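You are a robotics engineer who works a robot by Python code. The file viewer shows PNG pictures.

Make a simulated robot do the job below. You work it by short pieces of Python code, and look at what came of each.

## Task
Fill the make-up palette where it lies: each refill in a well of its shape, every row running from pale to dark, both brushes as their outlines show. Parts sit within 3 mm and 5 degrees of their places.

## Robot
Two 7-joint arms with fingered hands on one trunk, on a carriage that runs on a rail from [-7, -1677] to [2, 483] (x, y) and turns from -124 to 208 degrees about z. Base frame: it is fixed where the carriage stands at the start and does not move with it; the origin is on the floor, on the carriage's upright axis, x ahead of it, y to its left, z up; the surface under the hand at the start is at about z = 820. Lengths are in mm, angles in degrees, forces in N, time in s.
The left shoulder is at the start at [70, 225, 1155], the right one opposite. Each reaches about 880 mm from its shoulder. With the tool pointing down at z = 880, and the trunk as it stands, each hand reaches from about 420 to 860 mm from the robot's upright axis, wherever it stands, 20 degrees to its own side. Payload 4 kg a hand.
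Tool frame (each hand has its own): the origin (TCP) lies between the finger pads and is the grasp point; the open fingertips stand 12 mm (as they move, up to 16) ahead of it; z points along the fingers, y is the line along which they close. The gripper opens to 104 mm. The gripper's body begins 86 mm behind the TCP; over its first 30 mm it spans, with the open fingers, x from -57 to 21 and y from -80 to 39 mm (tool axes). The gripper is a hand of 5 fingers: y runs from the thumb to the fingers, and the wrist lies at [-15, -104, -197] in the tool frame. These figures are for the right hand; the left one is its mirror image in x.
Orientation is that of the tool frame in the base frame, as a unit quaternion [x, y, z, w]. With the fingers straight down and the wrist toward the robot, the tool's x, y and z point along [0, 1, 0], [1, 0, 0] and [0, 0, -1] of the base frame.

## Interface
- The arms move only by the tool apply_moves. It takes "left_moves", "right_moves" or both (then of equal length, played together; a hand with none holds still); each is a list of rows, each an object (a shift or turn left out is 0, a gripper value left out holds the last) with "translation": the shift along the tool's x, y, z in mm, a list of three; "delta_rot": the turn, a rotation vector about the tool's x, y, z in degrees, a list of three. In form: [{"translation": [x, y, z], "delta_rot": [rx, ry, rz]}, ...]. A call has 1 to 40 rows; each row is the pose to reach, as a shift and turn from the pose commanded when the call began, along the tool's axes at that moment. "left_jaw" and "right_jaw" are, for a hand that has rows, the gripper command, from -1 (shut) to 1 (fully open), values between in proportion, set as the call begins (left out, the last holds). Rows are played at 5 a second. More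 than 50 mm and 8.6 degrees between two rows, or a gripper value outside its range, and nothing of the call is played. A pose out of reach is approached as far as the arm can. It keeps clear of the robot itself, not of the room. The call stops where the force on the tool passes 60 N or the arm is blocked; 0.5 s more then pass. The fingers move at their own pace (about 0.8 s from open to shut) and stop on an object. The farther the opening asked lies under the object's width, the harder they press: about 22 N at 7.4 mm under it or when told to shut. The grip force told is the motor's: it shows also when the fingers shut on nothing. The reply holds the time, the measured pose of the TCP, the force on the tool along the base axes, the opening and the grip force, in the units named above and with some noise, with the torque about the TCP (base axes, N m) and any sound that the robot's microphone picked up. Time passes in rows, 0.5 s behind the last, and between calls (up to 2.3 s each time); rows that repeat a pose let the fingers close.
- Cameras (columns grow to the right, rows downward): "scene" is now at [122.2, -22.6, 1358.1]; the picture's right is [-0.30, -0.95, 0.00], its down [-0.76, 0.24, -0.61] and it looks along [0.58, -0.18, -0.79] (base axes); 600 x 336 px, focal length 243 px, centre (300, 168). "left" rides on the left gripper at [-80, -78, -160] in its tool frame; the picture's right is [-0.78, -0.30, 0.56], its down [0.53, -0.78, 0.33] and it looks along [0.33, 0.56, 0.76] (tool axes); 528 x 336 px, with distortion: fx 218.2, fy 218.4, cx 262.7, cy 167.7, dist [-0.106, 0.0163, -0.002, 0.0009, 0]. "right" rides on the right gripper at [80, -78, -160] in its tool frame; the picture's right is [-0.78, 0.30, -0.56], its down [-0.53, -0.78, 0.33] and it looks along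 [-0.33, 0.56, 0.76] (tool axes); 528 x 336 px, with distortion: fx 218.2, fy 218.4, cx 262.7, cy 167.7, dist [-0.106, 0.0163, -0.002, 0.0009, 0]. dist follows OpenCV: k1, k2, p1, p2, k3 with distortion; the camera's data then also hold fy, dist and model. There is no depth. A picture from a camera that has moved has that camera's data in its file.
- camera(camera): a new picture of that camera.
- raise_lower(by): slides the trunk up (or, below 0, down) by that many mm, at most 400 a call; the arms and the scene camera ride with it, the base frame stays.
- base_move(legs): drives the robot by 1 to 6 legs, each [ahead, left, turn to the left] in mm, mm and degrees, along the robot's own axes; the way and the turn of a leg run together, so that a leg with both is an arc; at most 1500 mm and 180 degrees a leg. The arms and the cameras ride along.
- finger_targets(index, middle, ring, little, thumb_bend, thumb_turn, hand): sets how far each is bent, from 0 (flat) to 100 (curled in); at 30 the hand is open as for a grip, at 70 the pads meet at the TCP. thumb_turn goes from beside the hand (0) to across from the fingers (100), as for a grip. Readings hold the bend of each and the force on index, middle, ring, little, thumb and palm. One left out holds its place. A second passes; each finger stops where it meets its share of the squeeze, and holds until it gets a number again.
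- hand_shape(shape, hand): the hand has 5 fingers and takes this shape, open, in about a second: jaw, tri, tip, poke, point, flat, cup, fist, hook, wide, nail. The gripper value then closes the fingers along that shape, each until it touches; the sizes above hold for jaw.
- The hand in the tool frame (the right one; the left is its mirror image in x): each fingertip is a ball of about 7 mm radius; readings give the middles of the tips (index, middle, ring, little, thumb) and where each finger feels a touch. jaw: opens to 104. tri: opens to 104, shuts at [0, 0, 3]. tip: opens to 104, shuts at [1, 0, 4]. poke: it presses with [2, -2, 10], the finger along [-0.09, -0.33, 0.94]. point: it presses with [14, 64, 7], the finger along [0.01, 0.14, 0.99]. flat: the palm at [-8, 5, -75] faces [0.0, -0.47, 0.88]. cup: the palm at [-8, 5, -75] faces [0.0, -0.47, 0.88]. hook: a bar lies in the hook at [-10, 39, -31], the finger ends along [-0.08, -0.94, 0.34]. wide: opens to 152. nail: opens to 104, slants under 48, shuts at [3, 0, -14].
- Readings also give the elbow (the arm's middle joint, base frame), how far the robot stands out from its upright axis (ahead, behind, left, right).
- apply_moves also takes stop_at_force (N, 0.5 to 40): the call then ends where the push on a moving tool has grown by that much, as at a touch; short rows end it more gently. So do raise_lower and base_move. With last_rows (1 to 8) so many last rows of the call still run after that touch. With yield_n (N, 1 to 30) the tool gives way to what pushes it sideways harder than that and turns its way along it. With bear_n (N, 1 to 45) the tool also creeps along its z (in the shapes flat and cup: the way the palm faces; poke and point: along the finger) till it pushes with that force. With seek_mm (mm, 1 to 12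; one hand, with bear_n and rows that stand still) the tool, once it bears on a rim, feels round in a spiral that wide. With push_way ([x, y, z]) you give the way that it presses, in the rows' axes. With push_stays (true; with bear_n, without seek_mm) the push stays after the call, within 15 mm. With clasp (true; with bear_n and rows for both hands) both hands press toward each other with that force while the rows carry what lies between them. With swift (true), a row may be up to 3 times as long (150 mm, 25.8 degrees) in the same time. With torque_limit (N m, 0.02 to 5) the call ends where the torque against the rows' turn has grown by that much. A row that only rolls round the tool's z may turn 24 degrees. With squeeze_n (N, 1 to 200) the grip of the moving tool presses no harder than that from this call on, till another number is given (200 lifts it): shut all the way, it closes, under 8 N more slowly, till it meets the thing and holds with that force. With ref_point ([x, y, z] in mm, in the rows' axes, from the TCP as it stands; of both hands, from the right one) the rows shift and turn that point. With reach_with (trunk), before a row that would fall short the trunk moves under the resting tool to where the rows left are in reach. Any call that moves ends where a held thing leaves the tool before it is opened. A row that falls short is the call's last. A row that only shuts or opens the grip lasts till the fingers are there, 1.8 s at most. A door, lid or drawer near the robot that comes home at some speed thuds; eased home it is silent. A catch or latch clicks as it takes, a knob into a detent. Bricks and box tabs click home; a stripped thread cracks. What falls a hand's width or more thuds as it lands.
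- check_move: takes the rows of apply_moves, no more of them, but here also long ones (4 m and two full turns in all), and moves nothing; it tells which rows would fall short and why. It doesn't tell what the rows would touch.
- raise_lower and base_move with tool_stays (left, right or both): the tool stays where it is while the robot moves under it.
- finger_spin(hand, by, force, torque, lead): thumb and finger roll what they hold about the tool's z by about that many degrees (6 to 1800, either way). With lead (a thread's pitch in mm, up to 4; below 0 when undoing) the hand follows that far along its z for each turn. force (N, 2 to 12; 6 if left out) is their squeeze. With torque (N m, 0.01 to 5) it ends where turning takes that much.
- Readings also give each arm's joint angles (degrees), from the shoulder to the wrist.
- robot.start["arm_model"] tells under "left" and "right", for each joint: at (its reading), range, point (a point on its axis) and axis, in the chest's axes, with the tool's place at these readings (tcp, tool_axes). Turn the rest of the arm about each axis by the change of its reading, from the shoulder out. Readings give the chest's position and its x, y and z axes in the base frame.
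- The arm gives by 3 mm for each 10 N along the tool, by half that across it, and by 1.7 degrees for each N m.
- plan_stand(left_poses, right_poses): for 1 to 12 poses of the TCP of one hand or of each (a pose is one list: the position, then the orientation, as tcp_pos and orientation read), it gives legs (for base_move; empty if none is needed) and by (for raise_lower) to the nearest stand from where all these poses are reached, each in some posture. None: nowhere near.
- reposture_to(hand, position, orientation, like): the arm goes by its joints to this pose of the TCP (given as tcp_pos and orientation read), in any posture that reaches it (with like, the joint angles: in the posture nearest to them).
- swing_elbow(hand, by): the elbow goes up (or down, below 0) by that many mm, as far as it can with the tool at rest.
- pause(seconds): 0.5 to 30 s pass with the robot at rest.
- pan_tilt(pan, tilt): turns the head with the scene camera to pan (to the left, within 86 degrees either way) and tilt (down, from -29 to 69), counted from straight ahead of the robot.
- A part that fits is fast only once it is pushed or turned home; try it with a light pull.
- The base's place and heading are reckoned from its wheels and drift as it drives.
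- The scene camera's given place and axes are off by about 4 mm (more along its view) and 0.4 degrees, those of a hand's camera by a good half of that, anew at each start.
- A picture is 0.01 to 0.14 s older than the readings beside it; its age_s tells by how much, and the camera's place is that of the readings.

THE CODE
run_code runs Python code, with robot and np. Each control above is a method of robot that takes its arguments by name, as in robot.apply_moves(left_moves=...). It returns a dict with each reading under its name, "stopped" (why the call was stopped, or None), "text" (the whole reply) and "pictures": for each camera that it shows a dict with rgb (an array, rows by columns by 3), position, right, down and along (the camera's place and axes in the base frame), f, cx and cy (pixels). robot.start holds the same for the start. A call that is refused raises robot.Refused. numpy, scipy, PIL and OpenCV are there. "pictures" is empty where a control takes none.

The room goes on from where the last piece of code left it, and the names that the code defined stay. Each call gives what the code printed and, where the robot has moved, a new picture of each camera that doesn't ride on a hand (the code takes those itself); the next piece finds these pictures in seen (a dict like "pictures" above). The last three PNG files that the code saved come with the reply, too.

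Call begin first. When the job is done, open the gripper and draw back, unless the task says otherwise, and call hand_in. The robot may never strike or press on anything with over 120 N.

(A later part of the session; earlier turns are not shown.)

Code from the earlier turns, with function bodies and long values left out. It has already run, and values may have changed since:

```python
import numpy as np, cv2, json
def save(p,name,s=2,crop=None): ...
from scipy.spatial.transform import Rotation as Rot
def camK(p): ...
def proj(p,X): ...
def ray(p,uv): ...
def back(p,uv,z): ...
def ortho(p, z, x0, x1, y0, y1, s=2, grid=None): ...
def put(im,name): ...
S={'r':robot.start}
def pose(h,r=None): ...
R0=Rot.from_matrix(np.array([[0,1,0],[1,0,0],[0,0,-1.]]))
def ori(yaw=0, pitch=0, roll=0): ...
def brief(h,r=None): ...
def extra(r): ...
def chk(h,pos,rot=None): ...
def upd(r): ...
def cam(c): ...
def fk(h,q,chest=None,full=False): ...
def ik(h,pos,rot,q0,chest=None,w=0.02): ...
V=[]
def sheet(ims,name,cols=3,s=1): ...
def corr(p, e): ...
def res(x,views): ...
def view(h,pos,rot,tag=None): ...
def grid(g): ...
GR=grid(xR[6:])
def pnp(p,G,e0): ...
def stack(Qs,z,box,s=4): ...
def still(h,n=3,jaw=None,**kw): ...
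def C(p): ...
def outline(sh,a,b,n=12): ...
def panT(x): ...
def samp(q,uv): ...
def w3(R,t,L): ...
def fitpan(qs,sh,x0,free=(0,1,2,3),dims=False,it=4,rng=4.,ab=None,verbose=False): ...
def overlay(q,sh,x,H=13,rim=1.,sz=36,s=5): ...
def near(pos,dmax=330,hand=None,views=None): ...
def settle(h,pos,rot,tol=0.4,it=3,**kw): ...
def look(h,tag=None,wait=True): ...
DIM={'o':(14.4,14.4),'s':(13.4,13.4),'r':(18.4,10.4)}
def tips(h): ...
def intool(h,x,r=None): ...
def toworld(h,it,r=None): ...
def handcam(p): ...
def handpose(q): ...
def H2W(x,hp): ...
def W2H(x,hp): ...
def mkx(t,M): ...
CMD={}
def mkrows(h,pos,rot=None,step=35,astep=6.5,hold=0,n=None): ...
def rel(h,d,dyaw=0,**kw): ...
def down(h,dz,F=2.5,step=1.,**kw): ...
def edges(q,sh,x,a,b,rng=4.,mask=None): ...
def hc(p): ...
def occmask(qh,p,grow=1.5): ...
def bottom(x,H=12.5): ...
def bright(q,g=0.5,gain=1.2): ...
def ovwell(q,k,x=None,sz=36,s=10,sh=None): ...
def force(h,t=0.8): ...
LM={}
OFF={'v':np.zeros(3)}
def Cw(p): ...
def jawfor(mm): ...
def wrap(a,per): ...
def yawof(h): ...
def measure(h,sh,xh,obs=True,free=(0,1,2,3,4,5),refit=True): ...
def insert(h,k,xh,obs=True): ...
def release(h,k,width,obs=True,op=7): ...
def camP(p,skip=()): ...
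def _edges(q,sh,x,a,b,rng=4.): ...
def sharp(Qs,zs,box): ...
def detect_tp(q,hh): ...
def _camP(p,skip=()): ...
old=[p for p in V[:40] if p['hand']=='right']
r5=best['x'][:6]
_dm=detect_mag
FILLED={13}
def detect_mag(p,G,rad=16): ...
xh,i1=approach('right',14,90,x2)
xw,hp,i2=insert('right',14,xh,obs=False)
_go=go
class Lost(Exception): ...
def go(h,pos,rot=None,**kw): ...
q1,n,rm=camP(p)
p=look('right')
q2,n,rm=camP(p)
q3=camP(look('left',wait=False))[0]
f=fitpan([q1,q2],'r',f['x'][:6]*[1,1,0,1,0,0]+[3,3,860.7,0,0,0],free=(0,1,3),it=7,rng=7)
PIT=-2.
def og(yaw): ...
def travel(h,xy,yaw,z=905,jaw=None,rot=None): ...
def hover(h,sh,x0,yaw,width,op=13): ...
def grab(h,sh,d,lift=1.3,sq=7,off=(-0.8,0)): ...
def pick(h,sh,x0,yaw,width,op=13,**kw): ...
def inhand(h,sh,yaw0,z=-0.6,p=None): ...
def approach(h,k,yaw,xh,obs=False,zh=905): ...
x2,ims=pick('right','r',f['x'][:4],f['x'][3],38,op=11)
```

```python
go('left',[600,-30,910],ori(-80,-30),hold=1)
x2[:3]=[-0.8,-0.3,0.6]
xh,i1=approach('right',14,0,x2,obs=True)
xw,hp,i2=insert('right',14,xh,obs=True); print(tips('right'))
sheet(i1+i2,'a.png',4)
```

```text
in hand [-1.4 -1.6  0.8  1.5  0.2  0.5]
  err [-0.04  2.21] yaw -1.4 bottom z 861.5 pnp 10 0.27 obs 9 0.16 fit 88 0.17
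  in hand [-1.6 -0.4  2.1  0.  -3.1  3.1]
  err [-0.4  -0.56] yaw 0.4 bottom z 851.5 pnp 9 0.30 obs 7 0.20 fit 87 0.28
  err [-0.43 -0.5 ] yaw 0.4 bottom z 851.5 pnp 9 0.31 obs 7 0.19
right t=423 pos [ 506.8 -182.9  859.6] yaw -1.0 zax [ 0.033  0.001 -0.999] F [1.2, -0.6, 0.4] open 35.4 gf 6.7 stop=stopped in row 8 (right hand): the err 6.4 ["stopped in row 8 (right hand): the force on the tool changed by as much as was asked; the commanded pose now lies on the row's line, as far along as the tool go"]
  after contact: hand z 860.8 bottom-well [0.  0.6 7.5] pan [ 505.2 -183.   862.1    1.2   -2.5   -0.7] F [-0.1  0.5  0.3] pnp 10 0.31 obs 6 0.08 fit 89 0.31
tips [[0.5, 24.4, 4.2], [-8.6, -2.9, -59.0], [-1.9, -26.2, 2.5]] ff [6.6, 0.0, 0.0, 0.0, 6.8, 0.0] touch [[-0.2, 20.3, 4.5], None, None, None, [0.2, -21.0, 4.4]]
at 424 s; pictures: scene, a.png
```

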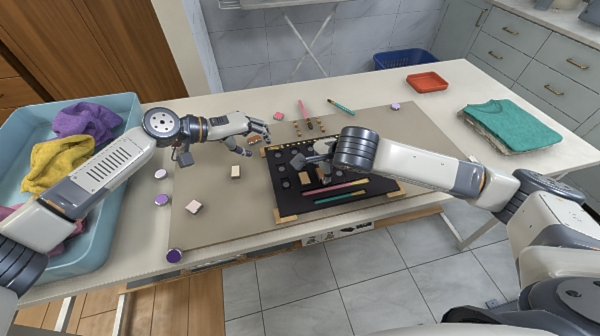

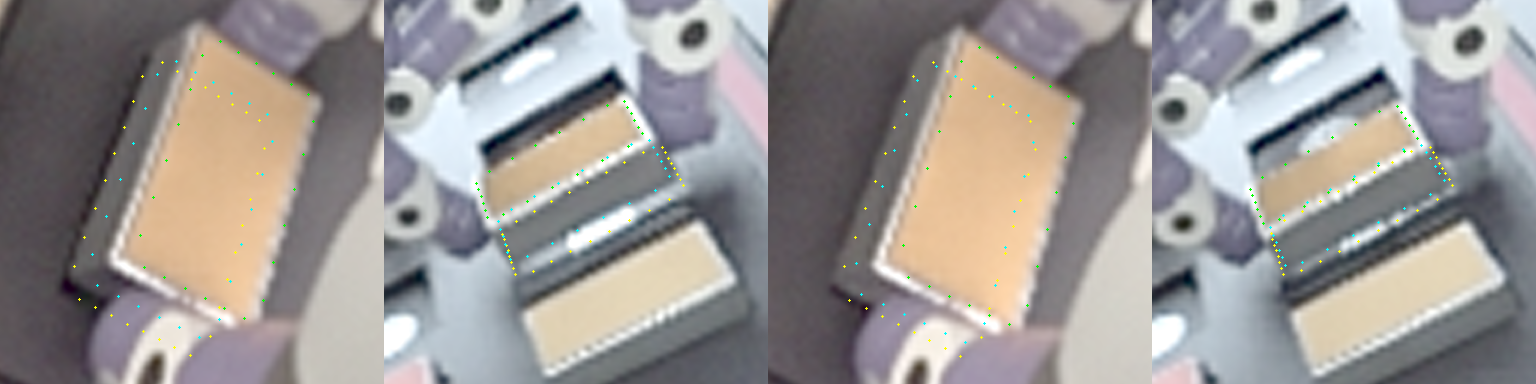

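```python
i3=release('right',14,38,obs=True,op=6)
sheet(i3,'a.png',4)
```

```text
seated? [ 0.4 -1.3 13.3  0.2 -0.7 -1.8] 2 92 0.28
  level fit [ 0.4 -1.4 13.1 -0.2] 0.31
at 428 s; pictures: scene, a.png
```

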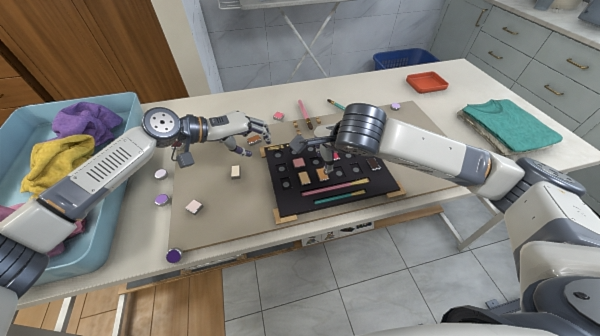

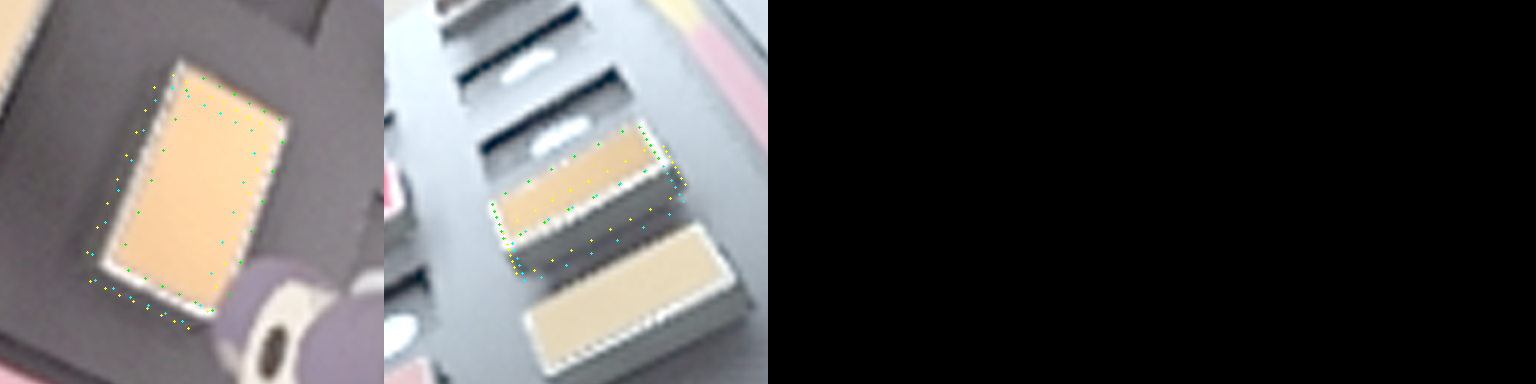

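```python
Rx=lambda a:Rot.from_euler('x',a,degrees=True)
Rg=Rx(15)*og(4.2)
print(chk('right',[451,-640.7,836],Rg)['text'][:300])
print(chk('right',[500,-540,843],Rx(-26.4)*og(4.2))['text'][:300])
travel('right',[451,-600],4.2,jaw=jawfor(52))
go('right',[451,-641,885],og(4.2),hold=2); pa=look('right'); qa=Cw(pa); qa['occ']=hc(pa)['occ']
go('right',[451,-648,864],Rg,hold=2); pb=look('right'); qb=Cw(pb); qb['occ']=hc(pb)['occ']
f=fitpan([qa,qb]+near(np.array([450,-640,835]),300,'right',old),'r',r5,free=(0,1,2,3,4,5),it=6,rng=4); print(f['x'].round(1),f['n'],f['rms'])
f1=fitpan([qb],'r',f['x'][:6],free=(0,1),it=5,rng=4); print(f1 and (f1['x'].round(1),f1['rms']),handpose(qb)[0],CMD['right'][0],tips('right'))
sheet([overlay(q,'r',f['x'],H=12.5,rim=.7,sz=55,s=6) for q in (qa,qb)],'a.png',2)
```

```text
every row is in reach
right fingertips at the last pose, as now bent (base frame): [[482.0, -639.0, 833.0], [448.0, -663.0, 878.0], [446.0, -681.0, 881.0], [446.0, -693.0, 885.0], [424.0, -643.0, 831.0]]
every row is in reach
right fingertips at the last pose, as now bent (base frame): [[531.0, -540.0, 839.0], [497.0, -529.0, 889.0], [495.0, -540.0, 903.0], [495.0, -547.0, 914.0], [472.0, -545.0, 840.0]]
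[ 450.7 -643.8  837.     4.5   41.6    0.7   18.4   10.4] 6 0.371863839874267
(array([ 450.5, -643.5,  837. ,    4.5,   41.6,    0.7,   18.4,   10.4]), np.float64(0.18785959619177964)) [ 453.30808387 -647.14258912  863.23306384] [ 451. -648.  864.] tips [[-0.1, 32.4, 4.0], [-8.8, -4.4, -47.1], [0.1, -32.7, 3.0]] ff [0.0, 0.0, 0.1, 0.0, 0.0, 0.0] touch None
at 435 s; pictures: scene, a.png
```

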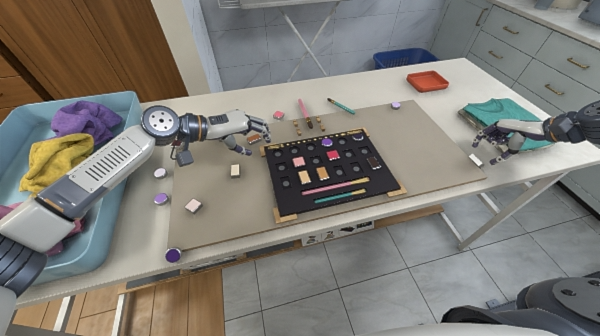

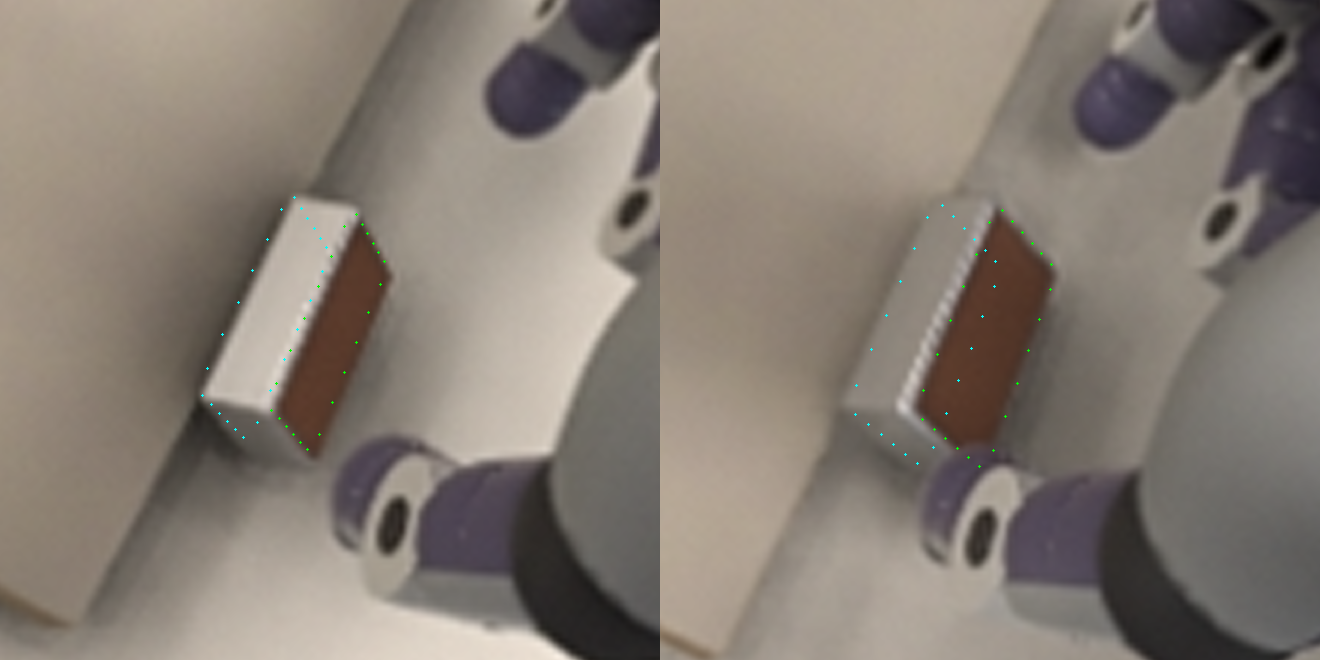

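```python
h='right'
M,t=panT(f1['x']); tgt=t-5.5*M[:,2]-Rg.apply([0,-0.8,3.5]); d=tgt-handpose(qb)[0]; print(d)
rel(h,d+Rg.apply([0,0,-14]),-0.8,step=8,hold=1)
r=rel(h,Rg.apply([0,0,14]),n=10,hold=1,stop_at_force=3,quiet=False); print(tips(h))
assert not r['stopped']
p=look(h); i1=overlay(Cw(p),'r',f1['x'],H=12.5,rim=.7,sz=55,s=5)
r=still(h,6,-1,squeeze_n=7); print(brief(h),tips(h))
rel(h,[0,-5,20],step=7); rel(h,[0,0,35],hold=1)
p=look(h); qh=hc(p); hp=handpose(Cw(p))
xh0=mkx(np.array([-0.8,-2.5,1.5]),(CMD[h][1]*R0.inv()).inv()*Rot.from_matrix(M))
g=fitpan([qh],'r',xh0,free=(0,1,3,4),it=6,rng=4); print(xh0.round(1),g['x'].round(1),g['npts'],g['rms'],tips(h))
sheet([i1,overlay(qh,'r',g['x'],H=12.5,rim=.7,sz=55,s=5)],'a.png',2)
```

```text
[ -2.15234294   6.38942793 -26.91278438]
right t=438 pos [ 450.  -641.7  835.4] yaw 2.9 zax [ 0.039  0.261 -0.965] F [-0.8, -0.3, 0.1] open 50.2 gf 0.0 stop=None err 2.0 []
tips [[-0.1, 32.4, 4.0], [-8.8, -4.4, -47.1], [0.1, -32.7, 3.0]] ff [0.0, 0.0, 0.0, 0.0, 0.1, 0.0] touch None
right t=441 pos [ 450.  -641.8  835.4] yaw 2.9 zax [ 0.04   0.262 -0.964] F [0.1, -0.3, 0.3] open 35.6 gf 7.4 stop=None tips [[0.4, 24.4, 4.3], [-8.9, -3.7, -56.4], [0.9, -26.2, 2.7]] ff [6.6, 0.0, 0.0, 0.0, 6.6, 0.0] touch [[-0.2, 18.4, 4.4], None, None, None, [-0.3, -21.0, 2.9]]
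right t=443 pos [ 451.1 -650.   892.1] yaw 2.8 zax [ 0.039  0.261 -0.965] F [0.1, 0.0, 0.1] open 35.5 gf 6.6 stop=None err 4.1 []
[-0.8 -2.5  1.5  0.4 26.6  1.1] [-2.3 -2.1  1.5 -1.7 24.4  1.1 18.4 10.4] 38 0.14276073127515682 tips [[0.4, 24.4, 4.3], [-8.7, -2.6, -58.0], [0.9, -26.2, 2.7]] ff [6.6, 0.0, 0.1, 0.0, 6.5, 0.0] touch [[0.2, 18.9, 3.6], None, None, None, [-0.3, -20.9, 3.0]]
at 443 s; pictures: scene, a.png
```

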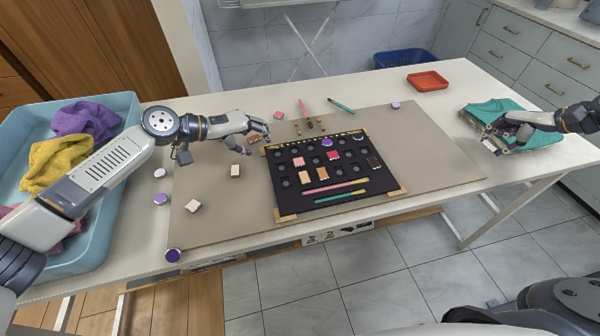

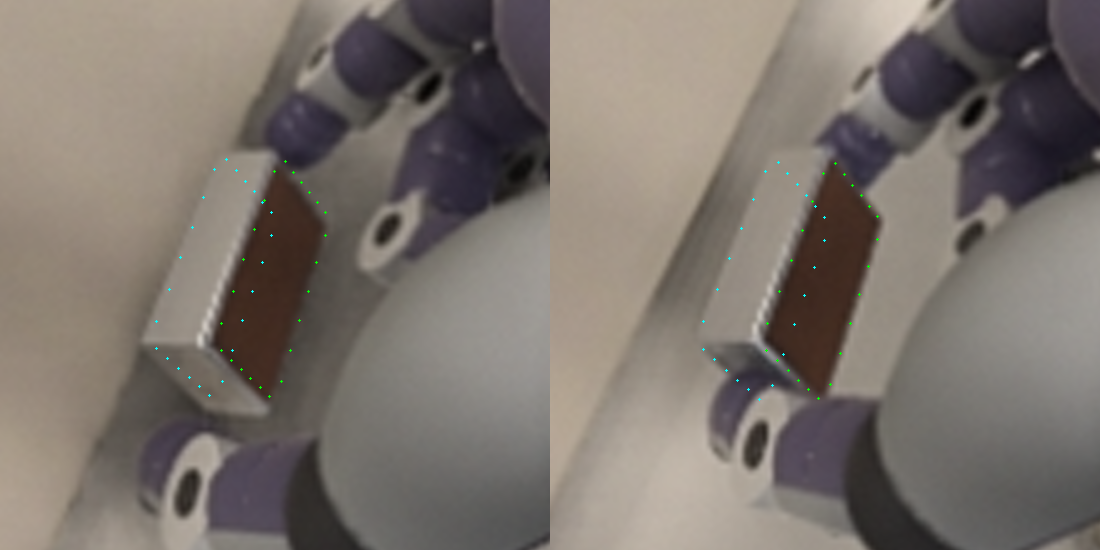

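```python
Rp=Rot.from_euler('z',30,degrees=True)*Rx(-25)*og(0)
print(chk(h,[520,-520,845],Rp)['text'][:200])
go(h,[520,-520,890],Rp,step=25,astep=5,hold=1)
go(h,[520,-520,853],Rp,step=12,hold=1)
r=down(h,16,2.5,1.0); print(tips(h))
still(h,4,jawfor(50)); rel(h,[0,0,20],step=7); rel(h,[0,0,35])
go(h,[520,-520,905],og(30),hold=1)
upd(robot.hand_shape(shape='tri',hand='right')); still(h,2,jawfor(35))
go(h,[520,-520,905],og(-30),hold=2)
p=look(h); f=fitpan([Cw(p)],'r',[519,-520,845,29],free=(0,1,3),it=6,rng=7); print(f['x'].round(1),f['npts'],f['rms'])
x2,ims=pick(h,'r',f['x'][:4],f['x'][3]-90,22,op=12)
sheet(ims,'a.png',4)
```

```text
every row is in reach
right fingertips at the last pose, as now bent (base frame): [[543.0, -510.0, 841.0], [509.0, -510.0, 900.0], [513.0, -521.0, 913.0], [516.0, -529.0, 923.0], [500.0, -536.0, 840.
right t=449 pos [ 520.  -521.4  844.5] yaw 30.8 zax [ 0.243 -0.353 -0.904] F [0.4, -0.2, 0.0] open 35.6 gf 6.9 stop=stopped in row 10 (right hand): th err 7.6 ["stopped in row 10 (right hand): the force on the tool changed by as much as was asked; the commanded pose now lies on the row's line, as far along as the tool g"]
tips [[0.4, 24.4, 4.3], [-8.7, -2.6, -58.0], [-1.3, -25.5, 1.8]] ff [6.6, 0.1, 0.0, 0.0, 6.6, 0.0] touch [[0.0, 20.1, 4.0], None, None, None, [-0.3, -21.3, 2.3]]
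[ 521.2 -521.8  845.    29.4    0.     0.    18.4   10.4] 48 0.2759193469206773
hover fit [ 519.4 -522.1  845.    29.7] 40 0.13 offset [ -1.1   1.  -26.3] 0.3
right t=468 pos [ 521.3 -523.   844.7] yaw -60.0 zax [ 0.015 -0.027 -1.   ] F [0.3, -0.6, 1.5] open 32.2 gf 0.1 stop=stopped in row 14 (right hand): t err 6.2 ["stopped in row 14 (right hand): the force on the tool changed by as much as was asked; the commanded pose now lies on the row's line, as far along as the tool g"]
touch z 844.7 3.5]] ff [0.0, 0.0, 0.0, 0.0, 1.6, 0.1] touch [None, None, None, None, [4.1, -28.9, 12.2]]
 ] F [-0.2, -1.2, -0.6] open 19.0 gf 6.8 stop=None tips [[9.0, 16.9, 4.4], [-8.3, 16.5, 3.8], [0.2, -18.1, 3.1]] ff [3.6, 3.5, 0.1, 0.1, 7.1, 0.1] touch [[9.6, 11.8, 4.5], [-8.0, 11
in hand [-1.3  -0.21 -0.6  90.4 ] 42 0.23 finger centre -0.7
  opening 19.0
at 473 s; pictures: scene, a.png
```

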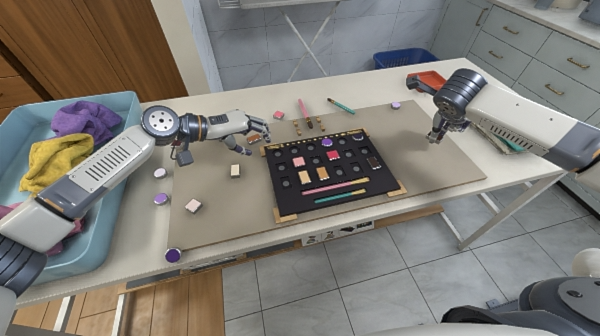

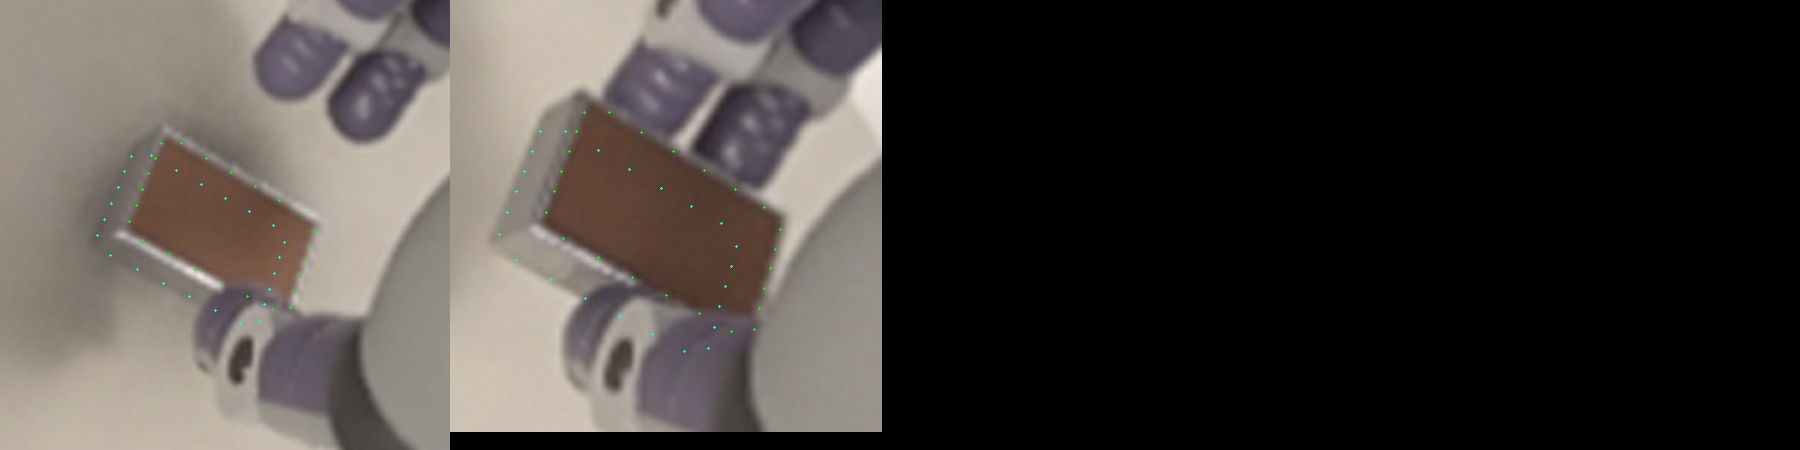

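```python
go('left',[600,0,915],ori(-80,-30),hold=1)
travel('right',[520,-420],15)
xh,i1=approach('right',16,90,x2)
xw,hp,i2=insert('right',16,xh,obs=False); print(tips('right'))
b=bottom(xw)-GR[16]
if np.abs(b[:2]).max()<1.0: i2+=release('right',16,22,obs=True,op=6)
sheet(i1+i2,'a.png',4)
```

```text
in hand [-1.4  0.1 -0.6 90.9 -0.   2.5]
  err [ 2.54 -0.56] yaw -1.2 bottom z 861.3 pnp 7 0.16 fit 42 0.33
  in hand [-1.3  0.4 -0.6 89.4  0.   2.5]
  err [0.02 0.22] yaw 0.6 bottom z 850.6 pnp 7 0.17 fit 42 0.18
right t=485 pos [ 507.1 -284.8  860.6] yaw 89.1 zax [ 0.006  0.034 -0.999] F [0.1, -0.1, 0.0] open 18.2 gf 7.1 stop=stopped in row 9 (right hand): the err 7.2 ["stopped in row 9 (right hand): the force on the tool changed by as much as was asked; the commanded pose now lies on the row's line, as far along as the tool go"]
  after contact: hand z 860.5 bottom-well [-0.1 -0.4  5.5] pan [ 504.7 -284.4  859.8  179.6   -0.8   -0.7] F [ 0.  -0.1 -0.5] pnp 7 0.18 fit 42 0.21
tips [[9.0, 16.9, 4.4], [-8.2, 17.1, 3.9], [0.1, -17.3, 3.5]] ff [3.4, 4.1, 0.0, 0.0, 8.1, 0.0] touch [[8.6, 12.8, 3.9], [-9.0, 12.2, 4.1], None, None, [0.1, -12.6, 4.1]]
  seated? [ 0.1  0.3 12.6 -0.8  3.3 -1.4] 2 84 0.23
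  level fit [-0.3  0.1 13.3 -0.5] 0.12
at 491 s; pictures: scene, a.png
```

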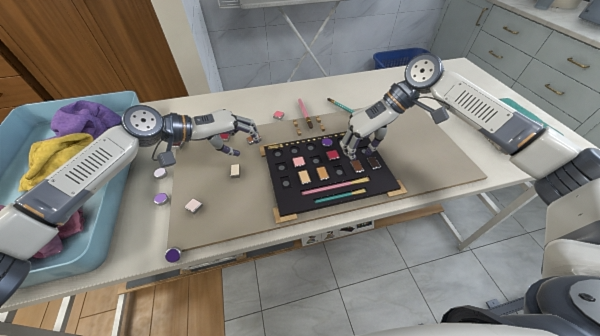

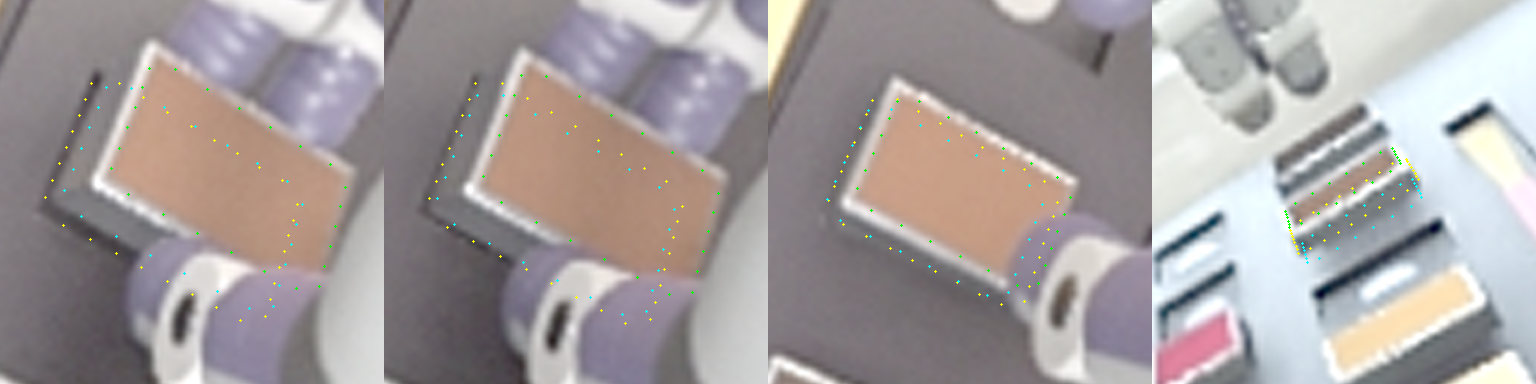

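```python
go('left',[640,10,915],ori(-80,-30),hold=1)
travel('right',[620,-420],10)
print(chk('right',[742,-539,843],og(-25))['text'][:250])
x2,ims=pick('right','o',[742,-538,845,0],-25,30)
xh,i1=approach('right',1,0,x2)
xw,hp,i2=insert('right',1,xh,obs=False); print(tips('right'))
b=bottom(xw)-GR[1]
if np.linalg.norm(b[:2])<1.0: i2+=release('right',1,28,obs=True,op=9)
sheet(ims+i1+i2,'a.png',4)
```

```text
every row is in reach
right fingertips at the last pose, as now bent (base frame): [[765.0, -540.0, 840.0], [758.0, -557.0, 839.0], [724.0, -558.0, 898.0], [718.0, -568.0, 905.0], [722.0, -530.0, 839.0]]
hover fit [ 743.1 -540.   845.     0. ] 48 0.58 offset [  1.6  -2.4 -27.3] 0
right t=502 pos [ 743.9 -540.   845.5] yaw -24.9 zax [ 0.027 -0.013 -1.   ] F [-0.1, 0.1, 0.6] open 42.4 gf 0.0 stop=stopped in row 13 (right hand): t err 7.9 ["stopped in row 13 (right hand): the force on the tool changed by as much as was asked; the commanded pose now lies on the row's line, as far along as the tool g"]
touch z 845.5  4.0], [-8.7, 27.9, 3.6], [-0.2, -29.8, 3.1]] ff [0.0, 0.1, 0.0, 0.0, 0.3, 0.1] touch None
99] F [0.0, -0.1, -0.1] open 24.1 gf 6.3 stop=None tips [[9.3, 17.7, 3.5], [-7.8, 18.6, 4.0], [0.3, -22.2, 3.7]] ff [3.7, 2.0, 0.1, 0.0, 5.8, 0.0] touch [[7.2, 14.3, 4.5], [-6.3, 13
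in hand [-2.59  0.39 -0.6   0.  ] 40 0.63 finger centre -2.2
  opening 23.1
right t=509 pos [ 727.6 -480.   904.2] yaw -21.4 zax [ 0.035 -0.02  -0.999] F [1.4, -0.9, -0.1] open 5.5 gf 0.1 stop=stopped in row 4 (right hand): th err 361.8 ['stopped in row 4 (right hand): the held thing left the tool; the commanded pose is now the measured one']
Traceback (most recent call last):
  File "code52", line 6, in <module>
    xh,i1=approach('right',1,0,x2)
          ~~~~~~~~^^^^^^^^^^^^^^^^
  File "code45", line 44, in approach
    travel(h,W[:2]-d[:2],yaw,z=zh); go(h,[W[0]-d[0],W[1]-d[1],874],og(yaw),step=15,hold=2)
    ~~~~~~^^^^^^^^^^^^^^^^^^^^^^^^
  File "code45", line 10, in travel
    return go(h,[xy[0],xy[1],z],rot=rot if rot is not None else og(yaw),jaw=jaw,hold=1,step=30,astep=6)
  File "code44", line 6, in go
    if r['stopped'] and 'left the tool' in r['stopped']: raise Lost(r['stopped'])
                                                         ^^^^^^^^^^^^^^^^^^^^^^^^
Lost: stopped in row 4 (right hand): the held thing left the tool; the commanded pose is now the measured one
at 509 s; pictures: scene
```

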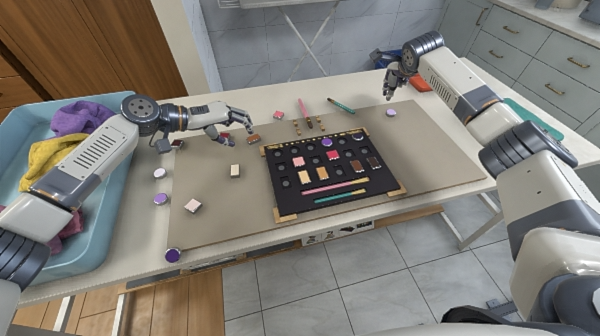

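```python
still('right',3,jawfor(44))
go('right',[715,-540,900],og(-25),hold=2)
p=look('right'); q=Cw(p); save(p,'b.png',2)
put(ortho(q,845,660,800,-580,-420,4,20),'a.png')
```

```text
at 512 s; pictures: scene, b.png, a.png
```

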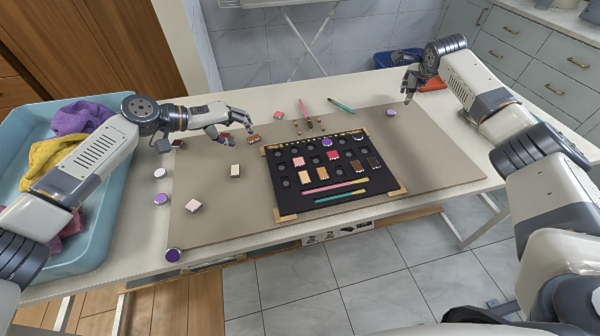

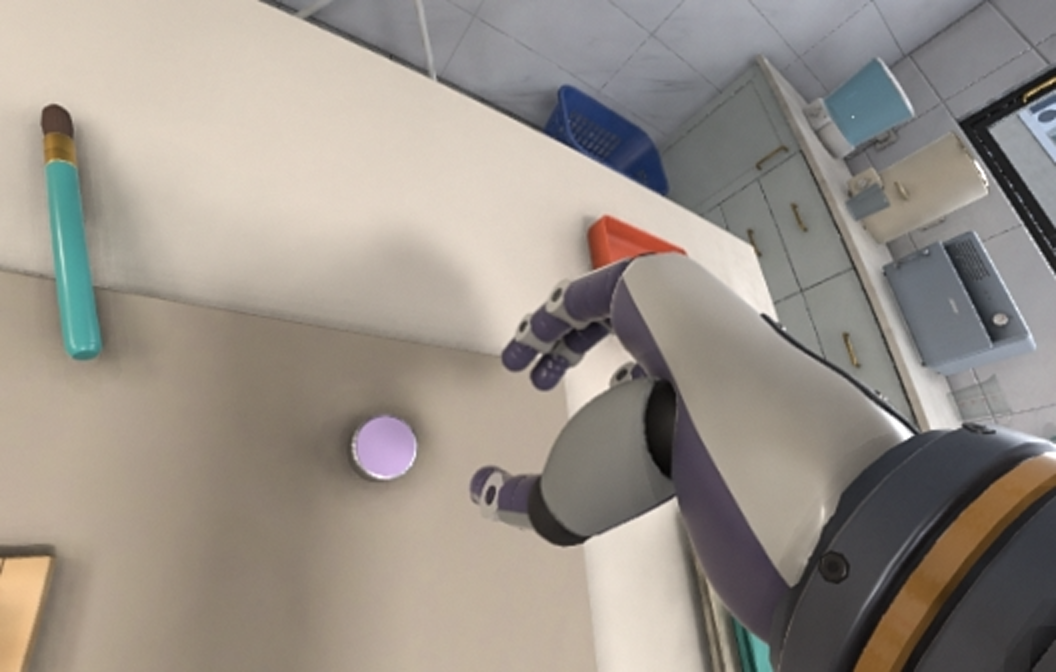

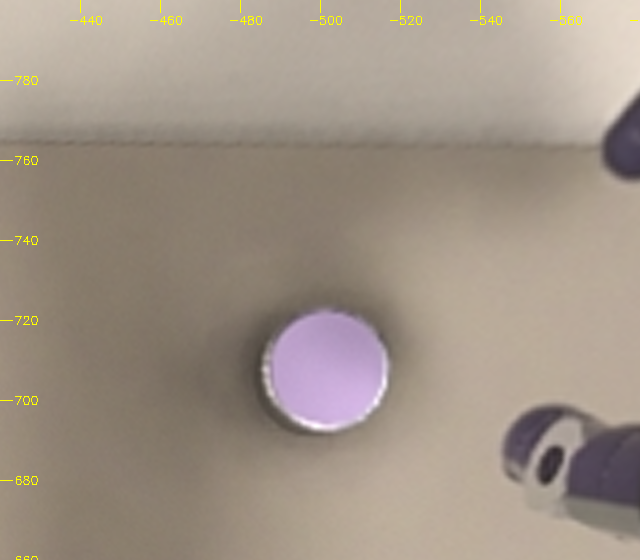

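```python
ZC=882
def travel(h,xy,yaw,z=ZC,jaw=None,rot=None,step=25):
    p,R=CMD[h]
    if p[2]<z-6: go(h,[p[0],p[1],z],R,step=12)
    y0=yawof(h)
    if rot is None and abs(yaw-y0)>120: go(h,[(p[0]+xy[0])/2,(p[1]+xy[1])/2,z],og((yaw+y0)/2),step=step,astep=6)
    return go(h,[xy[0],xy[1],z],rot=rot if rot is not None else og(yaw),jaw=jaw,hold=1,step=step,astep=6)
def syncz(h):
    CMD[h][0]=np.r_[CMD[h][0][:2],pose(h)[0][2]]
def grab(h,sh,d,sq=6,off=(-0.8,0),lift=0):
    R=CMD[h][1]*R0.inv(); o=R.apply([off[0],off[1],0])
    rel(h,[d[0]-o[0],d[1]-o[1],d[2]+9],d[3],step=8,hold=1)
    r=rel(h,[0,0,-16],n=16,stop_at_force=3.5,quiet=True); z0=pose(h)[0][2]
    assert r['stopped']
    r=still(h,4,bear_n=2.0); syncz(h); print('touch z',z0,pose(h)[0][2],r[h+'_ft_force'],r[h+'_finger forces'])
    if lift: rel(h,[0,0,lift],hold=1)
    r=still(h,6,-1,squeeze_n=sq); print(brief(h)[-60:],tips(h)[:130])
def holdtest(h,sh,yaw0):
    o0=S['r'][h+'_opening']; rel(h,[0,0,8],step=4,hold=1); xs=[];os=[]
    for i in range(2):
        x2,im=inhand(h,sh,yaw0,z=0.6); xs.append(x2); os.append(S['r'][h+'_opening'])
        if i==0: upd(robot.pause(seconds=3))
    print('  openings',o0,os,'creep',(xs[1]-xs[0])[:2].round(2),tips(h))
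    return xs[1],im
def pick(h,sh,x0,yaw,width,op=13,**kw):
    f,d,i1=hover(h,sh,x0,yaw,width,op)
    assert np.linalg.norm(d[:2])<8 and f['npts']>20
    grab(h,sh,d,**kw)
    x2,i3=holdtest(h,sh,90 if (sh=='r' and width<30) else 0)
    assert S['r'][h+'_grasp_force']>3 and abs(S['r'][h+'_opening']-width)<9
    return x2,[i1,i3]
x2,ims=pick('right','o',[707.5,-501.5,845,0],-15,30)
sheet(ims,'a.png',4)
```

```text
hover fit [ 708.2 -501.8  845.     0. ] 48 0.53 offset [  2.4   1.5 -26.9] 0
right t=519 pos [ 711.5 -499.3  844.1] yaw -15.3 zax [ 0.037 -0.009 -0.999] F [-0.7, 0.2, 2.5] open 41.7 gf 0.1 stop=stopped in row 14 (right hand): t err 6.1 ["stopped in row 14 (right hand): the force on the tool changed by as much as was asked; the commanded pose now lies on the row's line, as far along as the tool g"]
touch z 844.1 844.0 [-1.2, -1.0, 1.7] [0.0, 0.0, 0.1, 0.1, 1.9, 0.1]
-0.011 -0.999] F [-0.7, 0.7, 1.6] open 24.1 gf 5.7 stop=None tips [[8.9, 15.9, 4.4], [-9.1, 18.1, 3.2], [0.5, -22.4, 2.3]] ff [3.5, 2.8, 0.0, 0.0, 6.7, 0.1] touch [[6.2, 12.1, 4.5], [-6.8, 12
in hand [-3.7  -2.05  0.6   0.  ] 40 0.57 finger centre -2.9
in hand [-4.12 -2.3   0.6   0.  ] 40 0.43 finger centre -4.1
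  openings 24.1 [24.1, 24.9] creep [-0.43 -0.25] tips [[8.7, 14.2, 4.5], [-9.2, 17.2, 3.3], [-0.3, -23.9, 2.8]] ff [3.7, 3.1, 0.0, 0.0, 6.3, 0.1] touch [[6.5, 11.0, 4.1], [-6.4, 13.0, 3.2], None, None, [-0.4, -17.9, 2.8]]
at 527 s; pictures: scene, a.png
```

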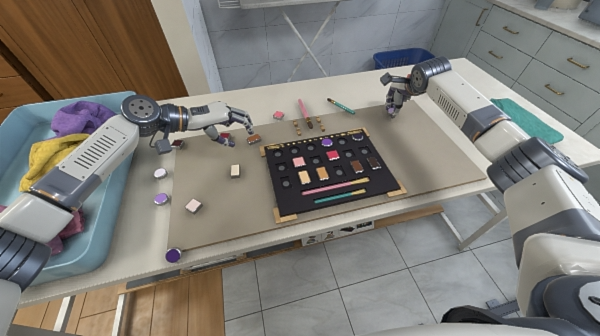

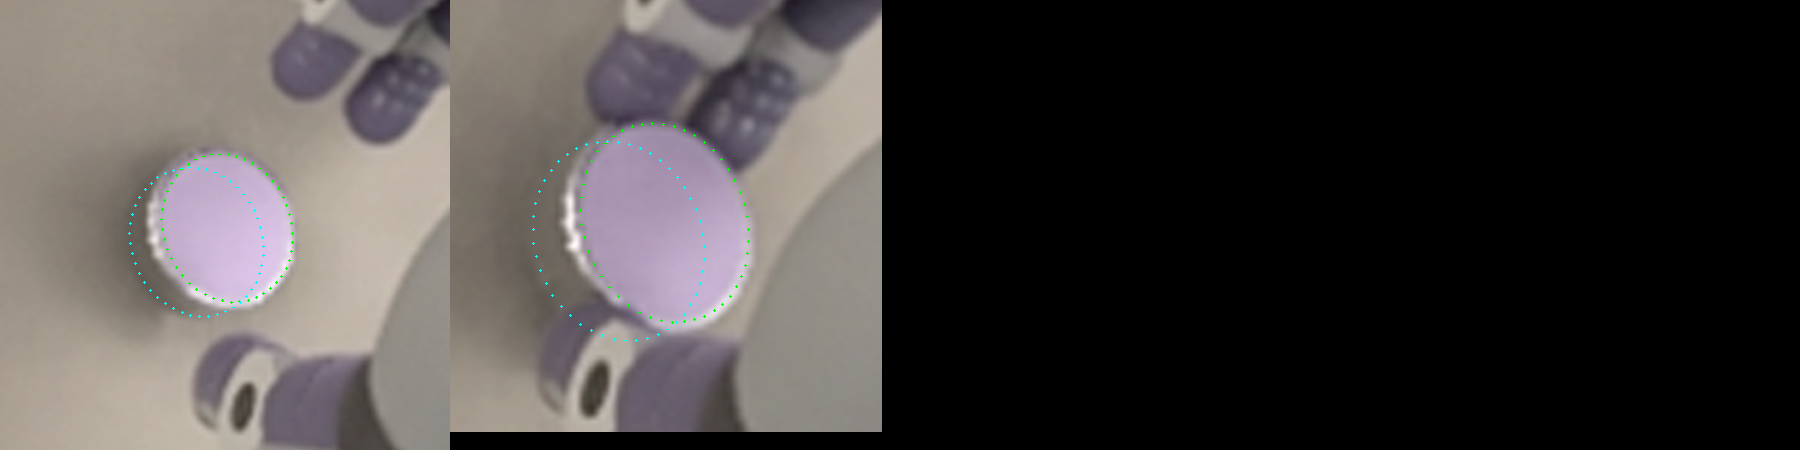

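```python
PIT=-0.6
def center_at_touch(h,sh,yaw0,off,ztop=1.0):
    p=look(h,wait=False); qh=hc(p)
    f=fitpan([qh],sh,[off[0],off[1],ztop,yaw0,0,-PIT],free=(0,1,3),it=6,rng=6)
    if f is None: return None
    return np.r_[f['x'][:2]-off,0 if sh=='o' else wrap(f['x'][3],90)]
def touch(h,dz):
    r=rel(h,[0,0,-dz],n=int(dz),stop_at_force=3.5,quiet=True); assert r['stopped']
    r=still(h,3,bear_n=2.0); syncz(h); return r
_go0=_go
def _go(h,pos,rot=None,**kw):
    import io,contextlib
    if 'stop_at_force' in kw and kw.get('quiet',True):
        with contextlib.redirect_stdout(io.StringIO()): r=_go0(h,pos,rot,**kw)
        ex=[l for l in extra(r) if 'joints allow' not in l and 'changed by as much' not in l]
        if ex: print(ex)
        return r
    return _go0(h,pos,rot,**kw)
def grab(h,sh,d,yaw0=0,sq=6,off=(-0.8,0),lift=0):
    R=CMD[h][1]*R0.inv(); o=R.apply([off[0],off[1],0])
    rel(h,[d[0]-o[0],d[1]-o[1],d[2]+9],d[3],step=8,hold=1)
    r=touch(h,16)
    for i in range(3):
        e=center_at_touch(h,sh,yaw0,np.array(off)); print(' touch z',pose(h)[0][2],r[h+'_finger forces'],'centring',None if e is None else e.round(1))
        if e is None or (np.abs(e[:2]).max()<1.1 and abs(e[2])<2) or i==2: break
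        R=CMD[h][1]*R0.inv(); v=R.apply([e[0],e[1],0])*0.85
        rel(h,[0,0,2.5]); rel(h,[v[0],v[1],0],e[2],hold=1); r=touch(h,7)
    if lift: rel(h,[0,0,lift],hold=1)
    r=still(h,6,-1,squeeze_n=sq); print(brief(h)[-45:],tips(h)[:130])
def pick(h,sh,x0,yaw,width,op=13,**kw):
    f,d,i1=hover(h,sh,x0,yaw,width,op)
    assert np.linalg.norm(d[:2])<8 and f['npts']>20
    y0=90 if (sh=='r' and width<30) else 0
    grab(h,sh,d,y0,**kw)
    x2,i3=holdtest(h,sh,y0)
    assert S['r'][h+'_grasp_force']>3 and abs(S['r'][h+'_opening']-width)<9
    return x2,[i1,i3]
down('right',12,3,1); still('right',4,jawfor(43)); rel('right',[0,0,20],step=8)
x2,ims=pick('right','o',[707.5,-501.5,845,0],-15,30)
sheet(ims,'a.png',4)
```

```text
hover fit [ 705.  -501.9  845.     0. ] 47 0.71 offset [ -1.    0.4 -26.6] 0
 touch z 843.3 [0.1, 0.4, 0.1, 0.1, 1.6, 0.0] centring [ 0.9 -1.   0. ]
F [-2.0, 1.1, 3.0] open 21.8 gf 6.4 stop=None tips [[8.9, 17.5, 4.0], [-8.0, 14.4, 4.1], [-0.1, -24.5, 3.9]] ff [2.3, 3.4, 0.0, 0.1, 8.4, 0.1] touch [[8.3, 11.0, 3.9], [-5.2, 1
in hand [-3.81  0.26  0.6   0.  ] 42 0.28 finger centre -3.7
in hand [-3.81  0.2   0.6   0.  ] 42 0.31 finger centre -4.3
  openings 21.8 [22.0, 22.8] creep [-0.   -0.06] tips [[8.7, 16.4, 4.0], [-9.2, 14.7, 3.9], [-1.8, -24.2, 2.8]] ff [3.1, 3.4, 0.0, 0.0, 6.4, 0.0] touch [[8.6, 11.7, 3.8], [-7.6, 11.6, 3.3], None, None, [0.3, -18.8, 3.3]]
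at 547 s; pictures: scene, a.png
```

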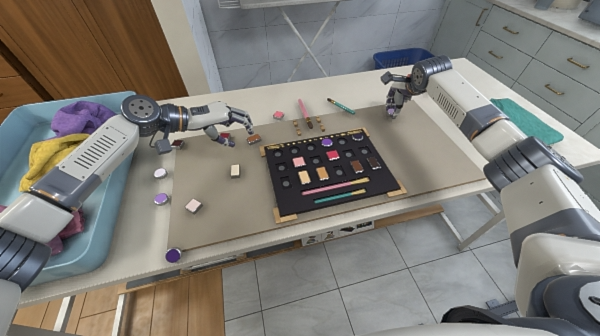

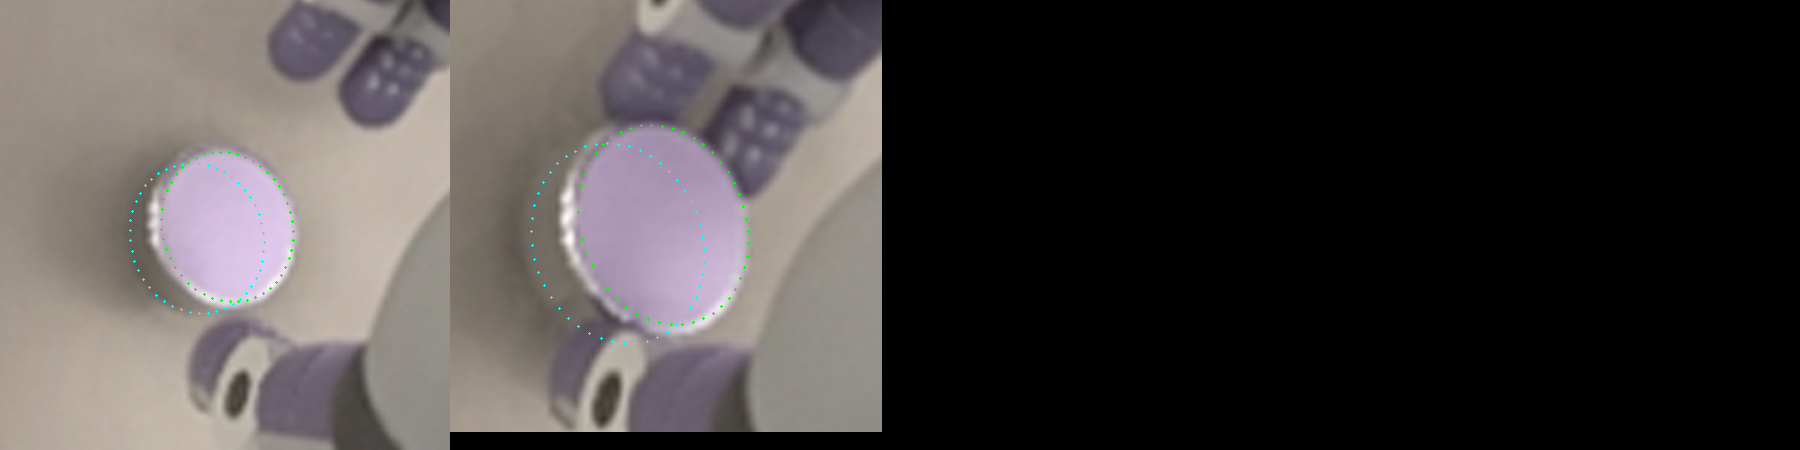

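```python
def approach(h,k,yaw,xh,obs=False,zh=ZC):
    sh='osr'[k//6]; W=GR[k]-OFF['v']; d=Rot.from_euler('z',yaw,degrees=True).apply(xh[:3])
    travel(h,W[:2]-d[:2],yaw,z=zh); go(h,[W[0]-d[0],W[1]-d[1],873],og(yaw),step=10,hold=2)
    W=GR[k]; xs=[] if obs else [xh]
    for i in range(7):
        assert S['r'][h+'_opening']>12
        xw,hp,qs,info=measure(h,sh,xh,obs,refit=i<3)
        if i<3:
            xs.append(W2H(xw,hp)); xh=np.mean(xs[-2:],0); xw=H2W(xh,hp)
            print('  in hand',xs[-1].round(1))
        b=bottom(xw); e=W-b; ey=0 if sh=='o' else wrap(-0.27-xw[3],90 if sh=='s' else 180)
        print('  err',e[:2].round(2),'yaw %.1f'%ey,'bottom z %.1f'%b[2],info)
        if i>=1 and np.abs(e[:2]).max()<0.55 and abs(ey)<0.7: break
        if i==6: break
        gn=1 if i==0 or np.linalg.norm(e[:2])>2 else 0.6
        rel(h,[gn*e[0],gn*e[1],851-b[2] if i==0 else 0],ey if abs(ey)>0.4 else 0,step=8,hold=2)
    return xh,[ovwell(q,k,xw,sz=32,s=6) for q in qs]
def put_in(h,k,yaw,x2,width,obs=False,robs=True,op=8):
    xh,i1=approach(h,k,yaw,x2,obs=obs)
    for t in range(4):
        xw,hp,i2=insert(h,k,xh,obs=obs); b=bottom(xw)-GR[k]
        if np.abs(b[:2]).max()<0.8: break
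        rel(h,[0,0,0.8]); rel(h,[-0.7*b[0],-0.7*b[1],0],hold=1)
    else: print('NOT RELEASED'); return i1+i2
    return i2+release(h,k,width,obs=robs,op=op)
x2[5]=1.5
ims=put_in('right',1,0,x2,28,obs=True,op=9)
sheet(ims,'a.png',4)
```

```text
in hand [-4.8  0.8  1.1 -0.  -0.2 -2.4]
  err [ 0.7  -0.65] yaw 0.0 bottom z 861.6 pnp 7 0.08 obs 9 0.12 fit 84 0.47
  in hand [-4.2  1.6  0.5 -0.  -0.8 -1.5]
  err [-0.19  0.2 ] yaw 0.0 bottom z 850.7 pnp 5 0.10 obs 7 0.11 fit 88 0.35
  after contact: hand z 860.5 bottom-well [0.3 0.3 5.9] pan [ 615.3 -134.1  861.1   -0.1   -1.6   -2.7] F [0.5 0.3 0.8] pnp 5 0.11 obs 7 0.12 fit 86 0.30
  seated? [-0.5  0.2 13.1 -0.3 -1.3 -8.3] 2 92 0.37
  level fit [ 0.6 -0.7 12.5 -0.3] 0.71
at 562 s; pictures: scene, a.png
```

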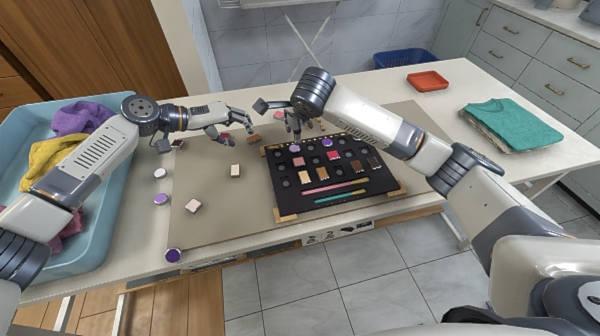

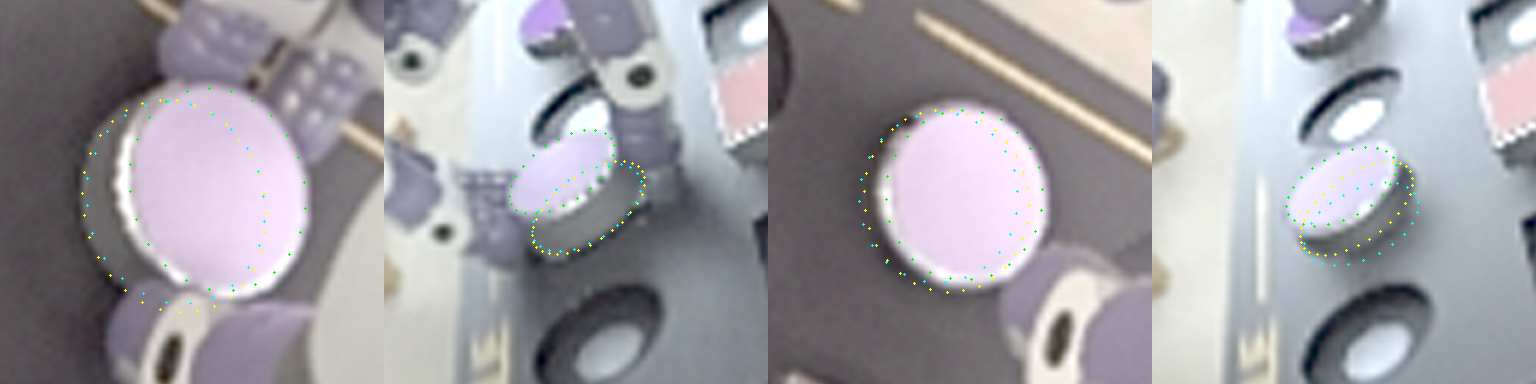

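```python
go('left',[560,120,1000],ori(-20),hold=1)
oldall=V[:50]
init={'s3':('s',[808,-122,833,45]),'r4':('r',[700,-28,845,-73]),'s5':('s',[735,60,845,-15]),'r1':('r',[590,43,845,-3]),'s1':('s',[505,155,845,45]),'s6':('s',[745,205,840,-20]),'o1':('o',[645,250,833,0]),'o3':('o',[556,240,833,0]),'o5':('o',[392,198,836,0])}
PN={}; ims=[]
for k,(sh,x0) in init.items():
    qs=near(np.array(x0[:3]),420,None,oldall)
    f=fitpan(qs,sh,x0,free=(0,1,3),it=6,rng=9)
    if f is None: print(k,'none'); continue
    f=fitpan(qs,sh,f['x'][:6],free=(0,1,2,3,4,5) if k in('s6','o5') else (0,1,2,3),it=5,rng=4)
    PN[k]=f['x'][:6]; print(k,f['x'][:6].round(1),f['n'],round(f['rms'],2))
    qq=sorted(f['qs'],key=lambda q:np.linalg.norm(q['position']-f['x'][:3]))
    ims.append(overlay(qq[0],sh,f['x'],H=12.5,rim=.7,sz=30,s=6))
sheet(ims,'a.png',5)
```

```text
s3 [ 813.8 -126.5  834.3   50.2    0.     0. ] 12 0.56
r4 [701.5 -25.7 846.5 -73.1   0.    0. ] 19 0.53
s5 [734.7  62.4 846.9 -18.7   0.    0. ] 4 0.3
r1 [585.1  41.7 847.3  -6.3   0.    0. ] 9 0.65
s1 [490.5 152.  864.3  43.3   0.    0. ] 1 0.13
s6 [735.9 202.2 852.8 -22.    1.7  -1.4] 1 0.19
o1 [641.6 249.7 833.9   0.    0.    0. ] 2 0.42
o3 [572.  246.2 798.2   0.    0.    0. ] 1 0.29
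o5 [383.2 193.  847.5   0.   13.4  29.6] 1 0.16
at 565 s; pictures: scene, a.png
```

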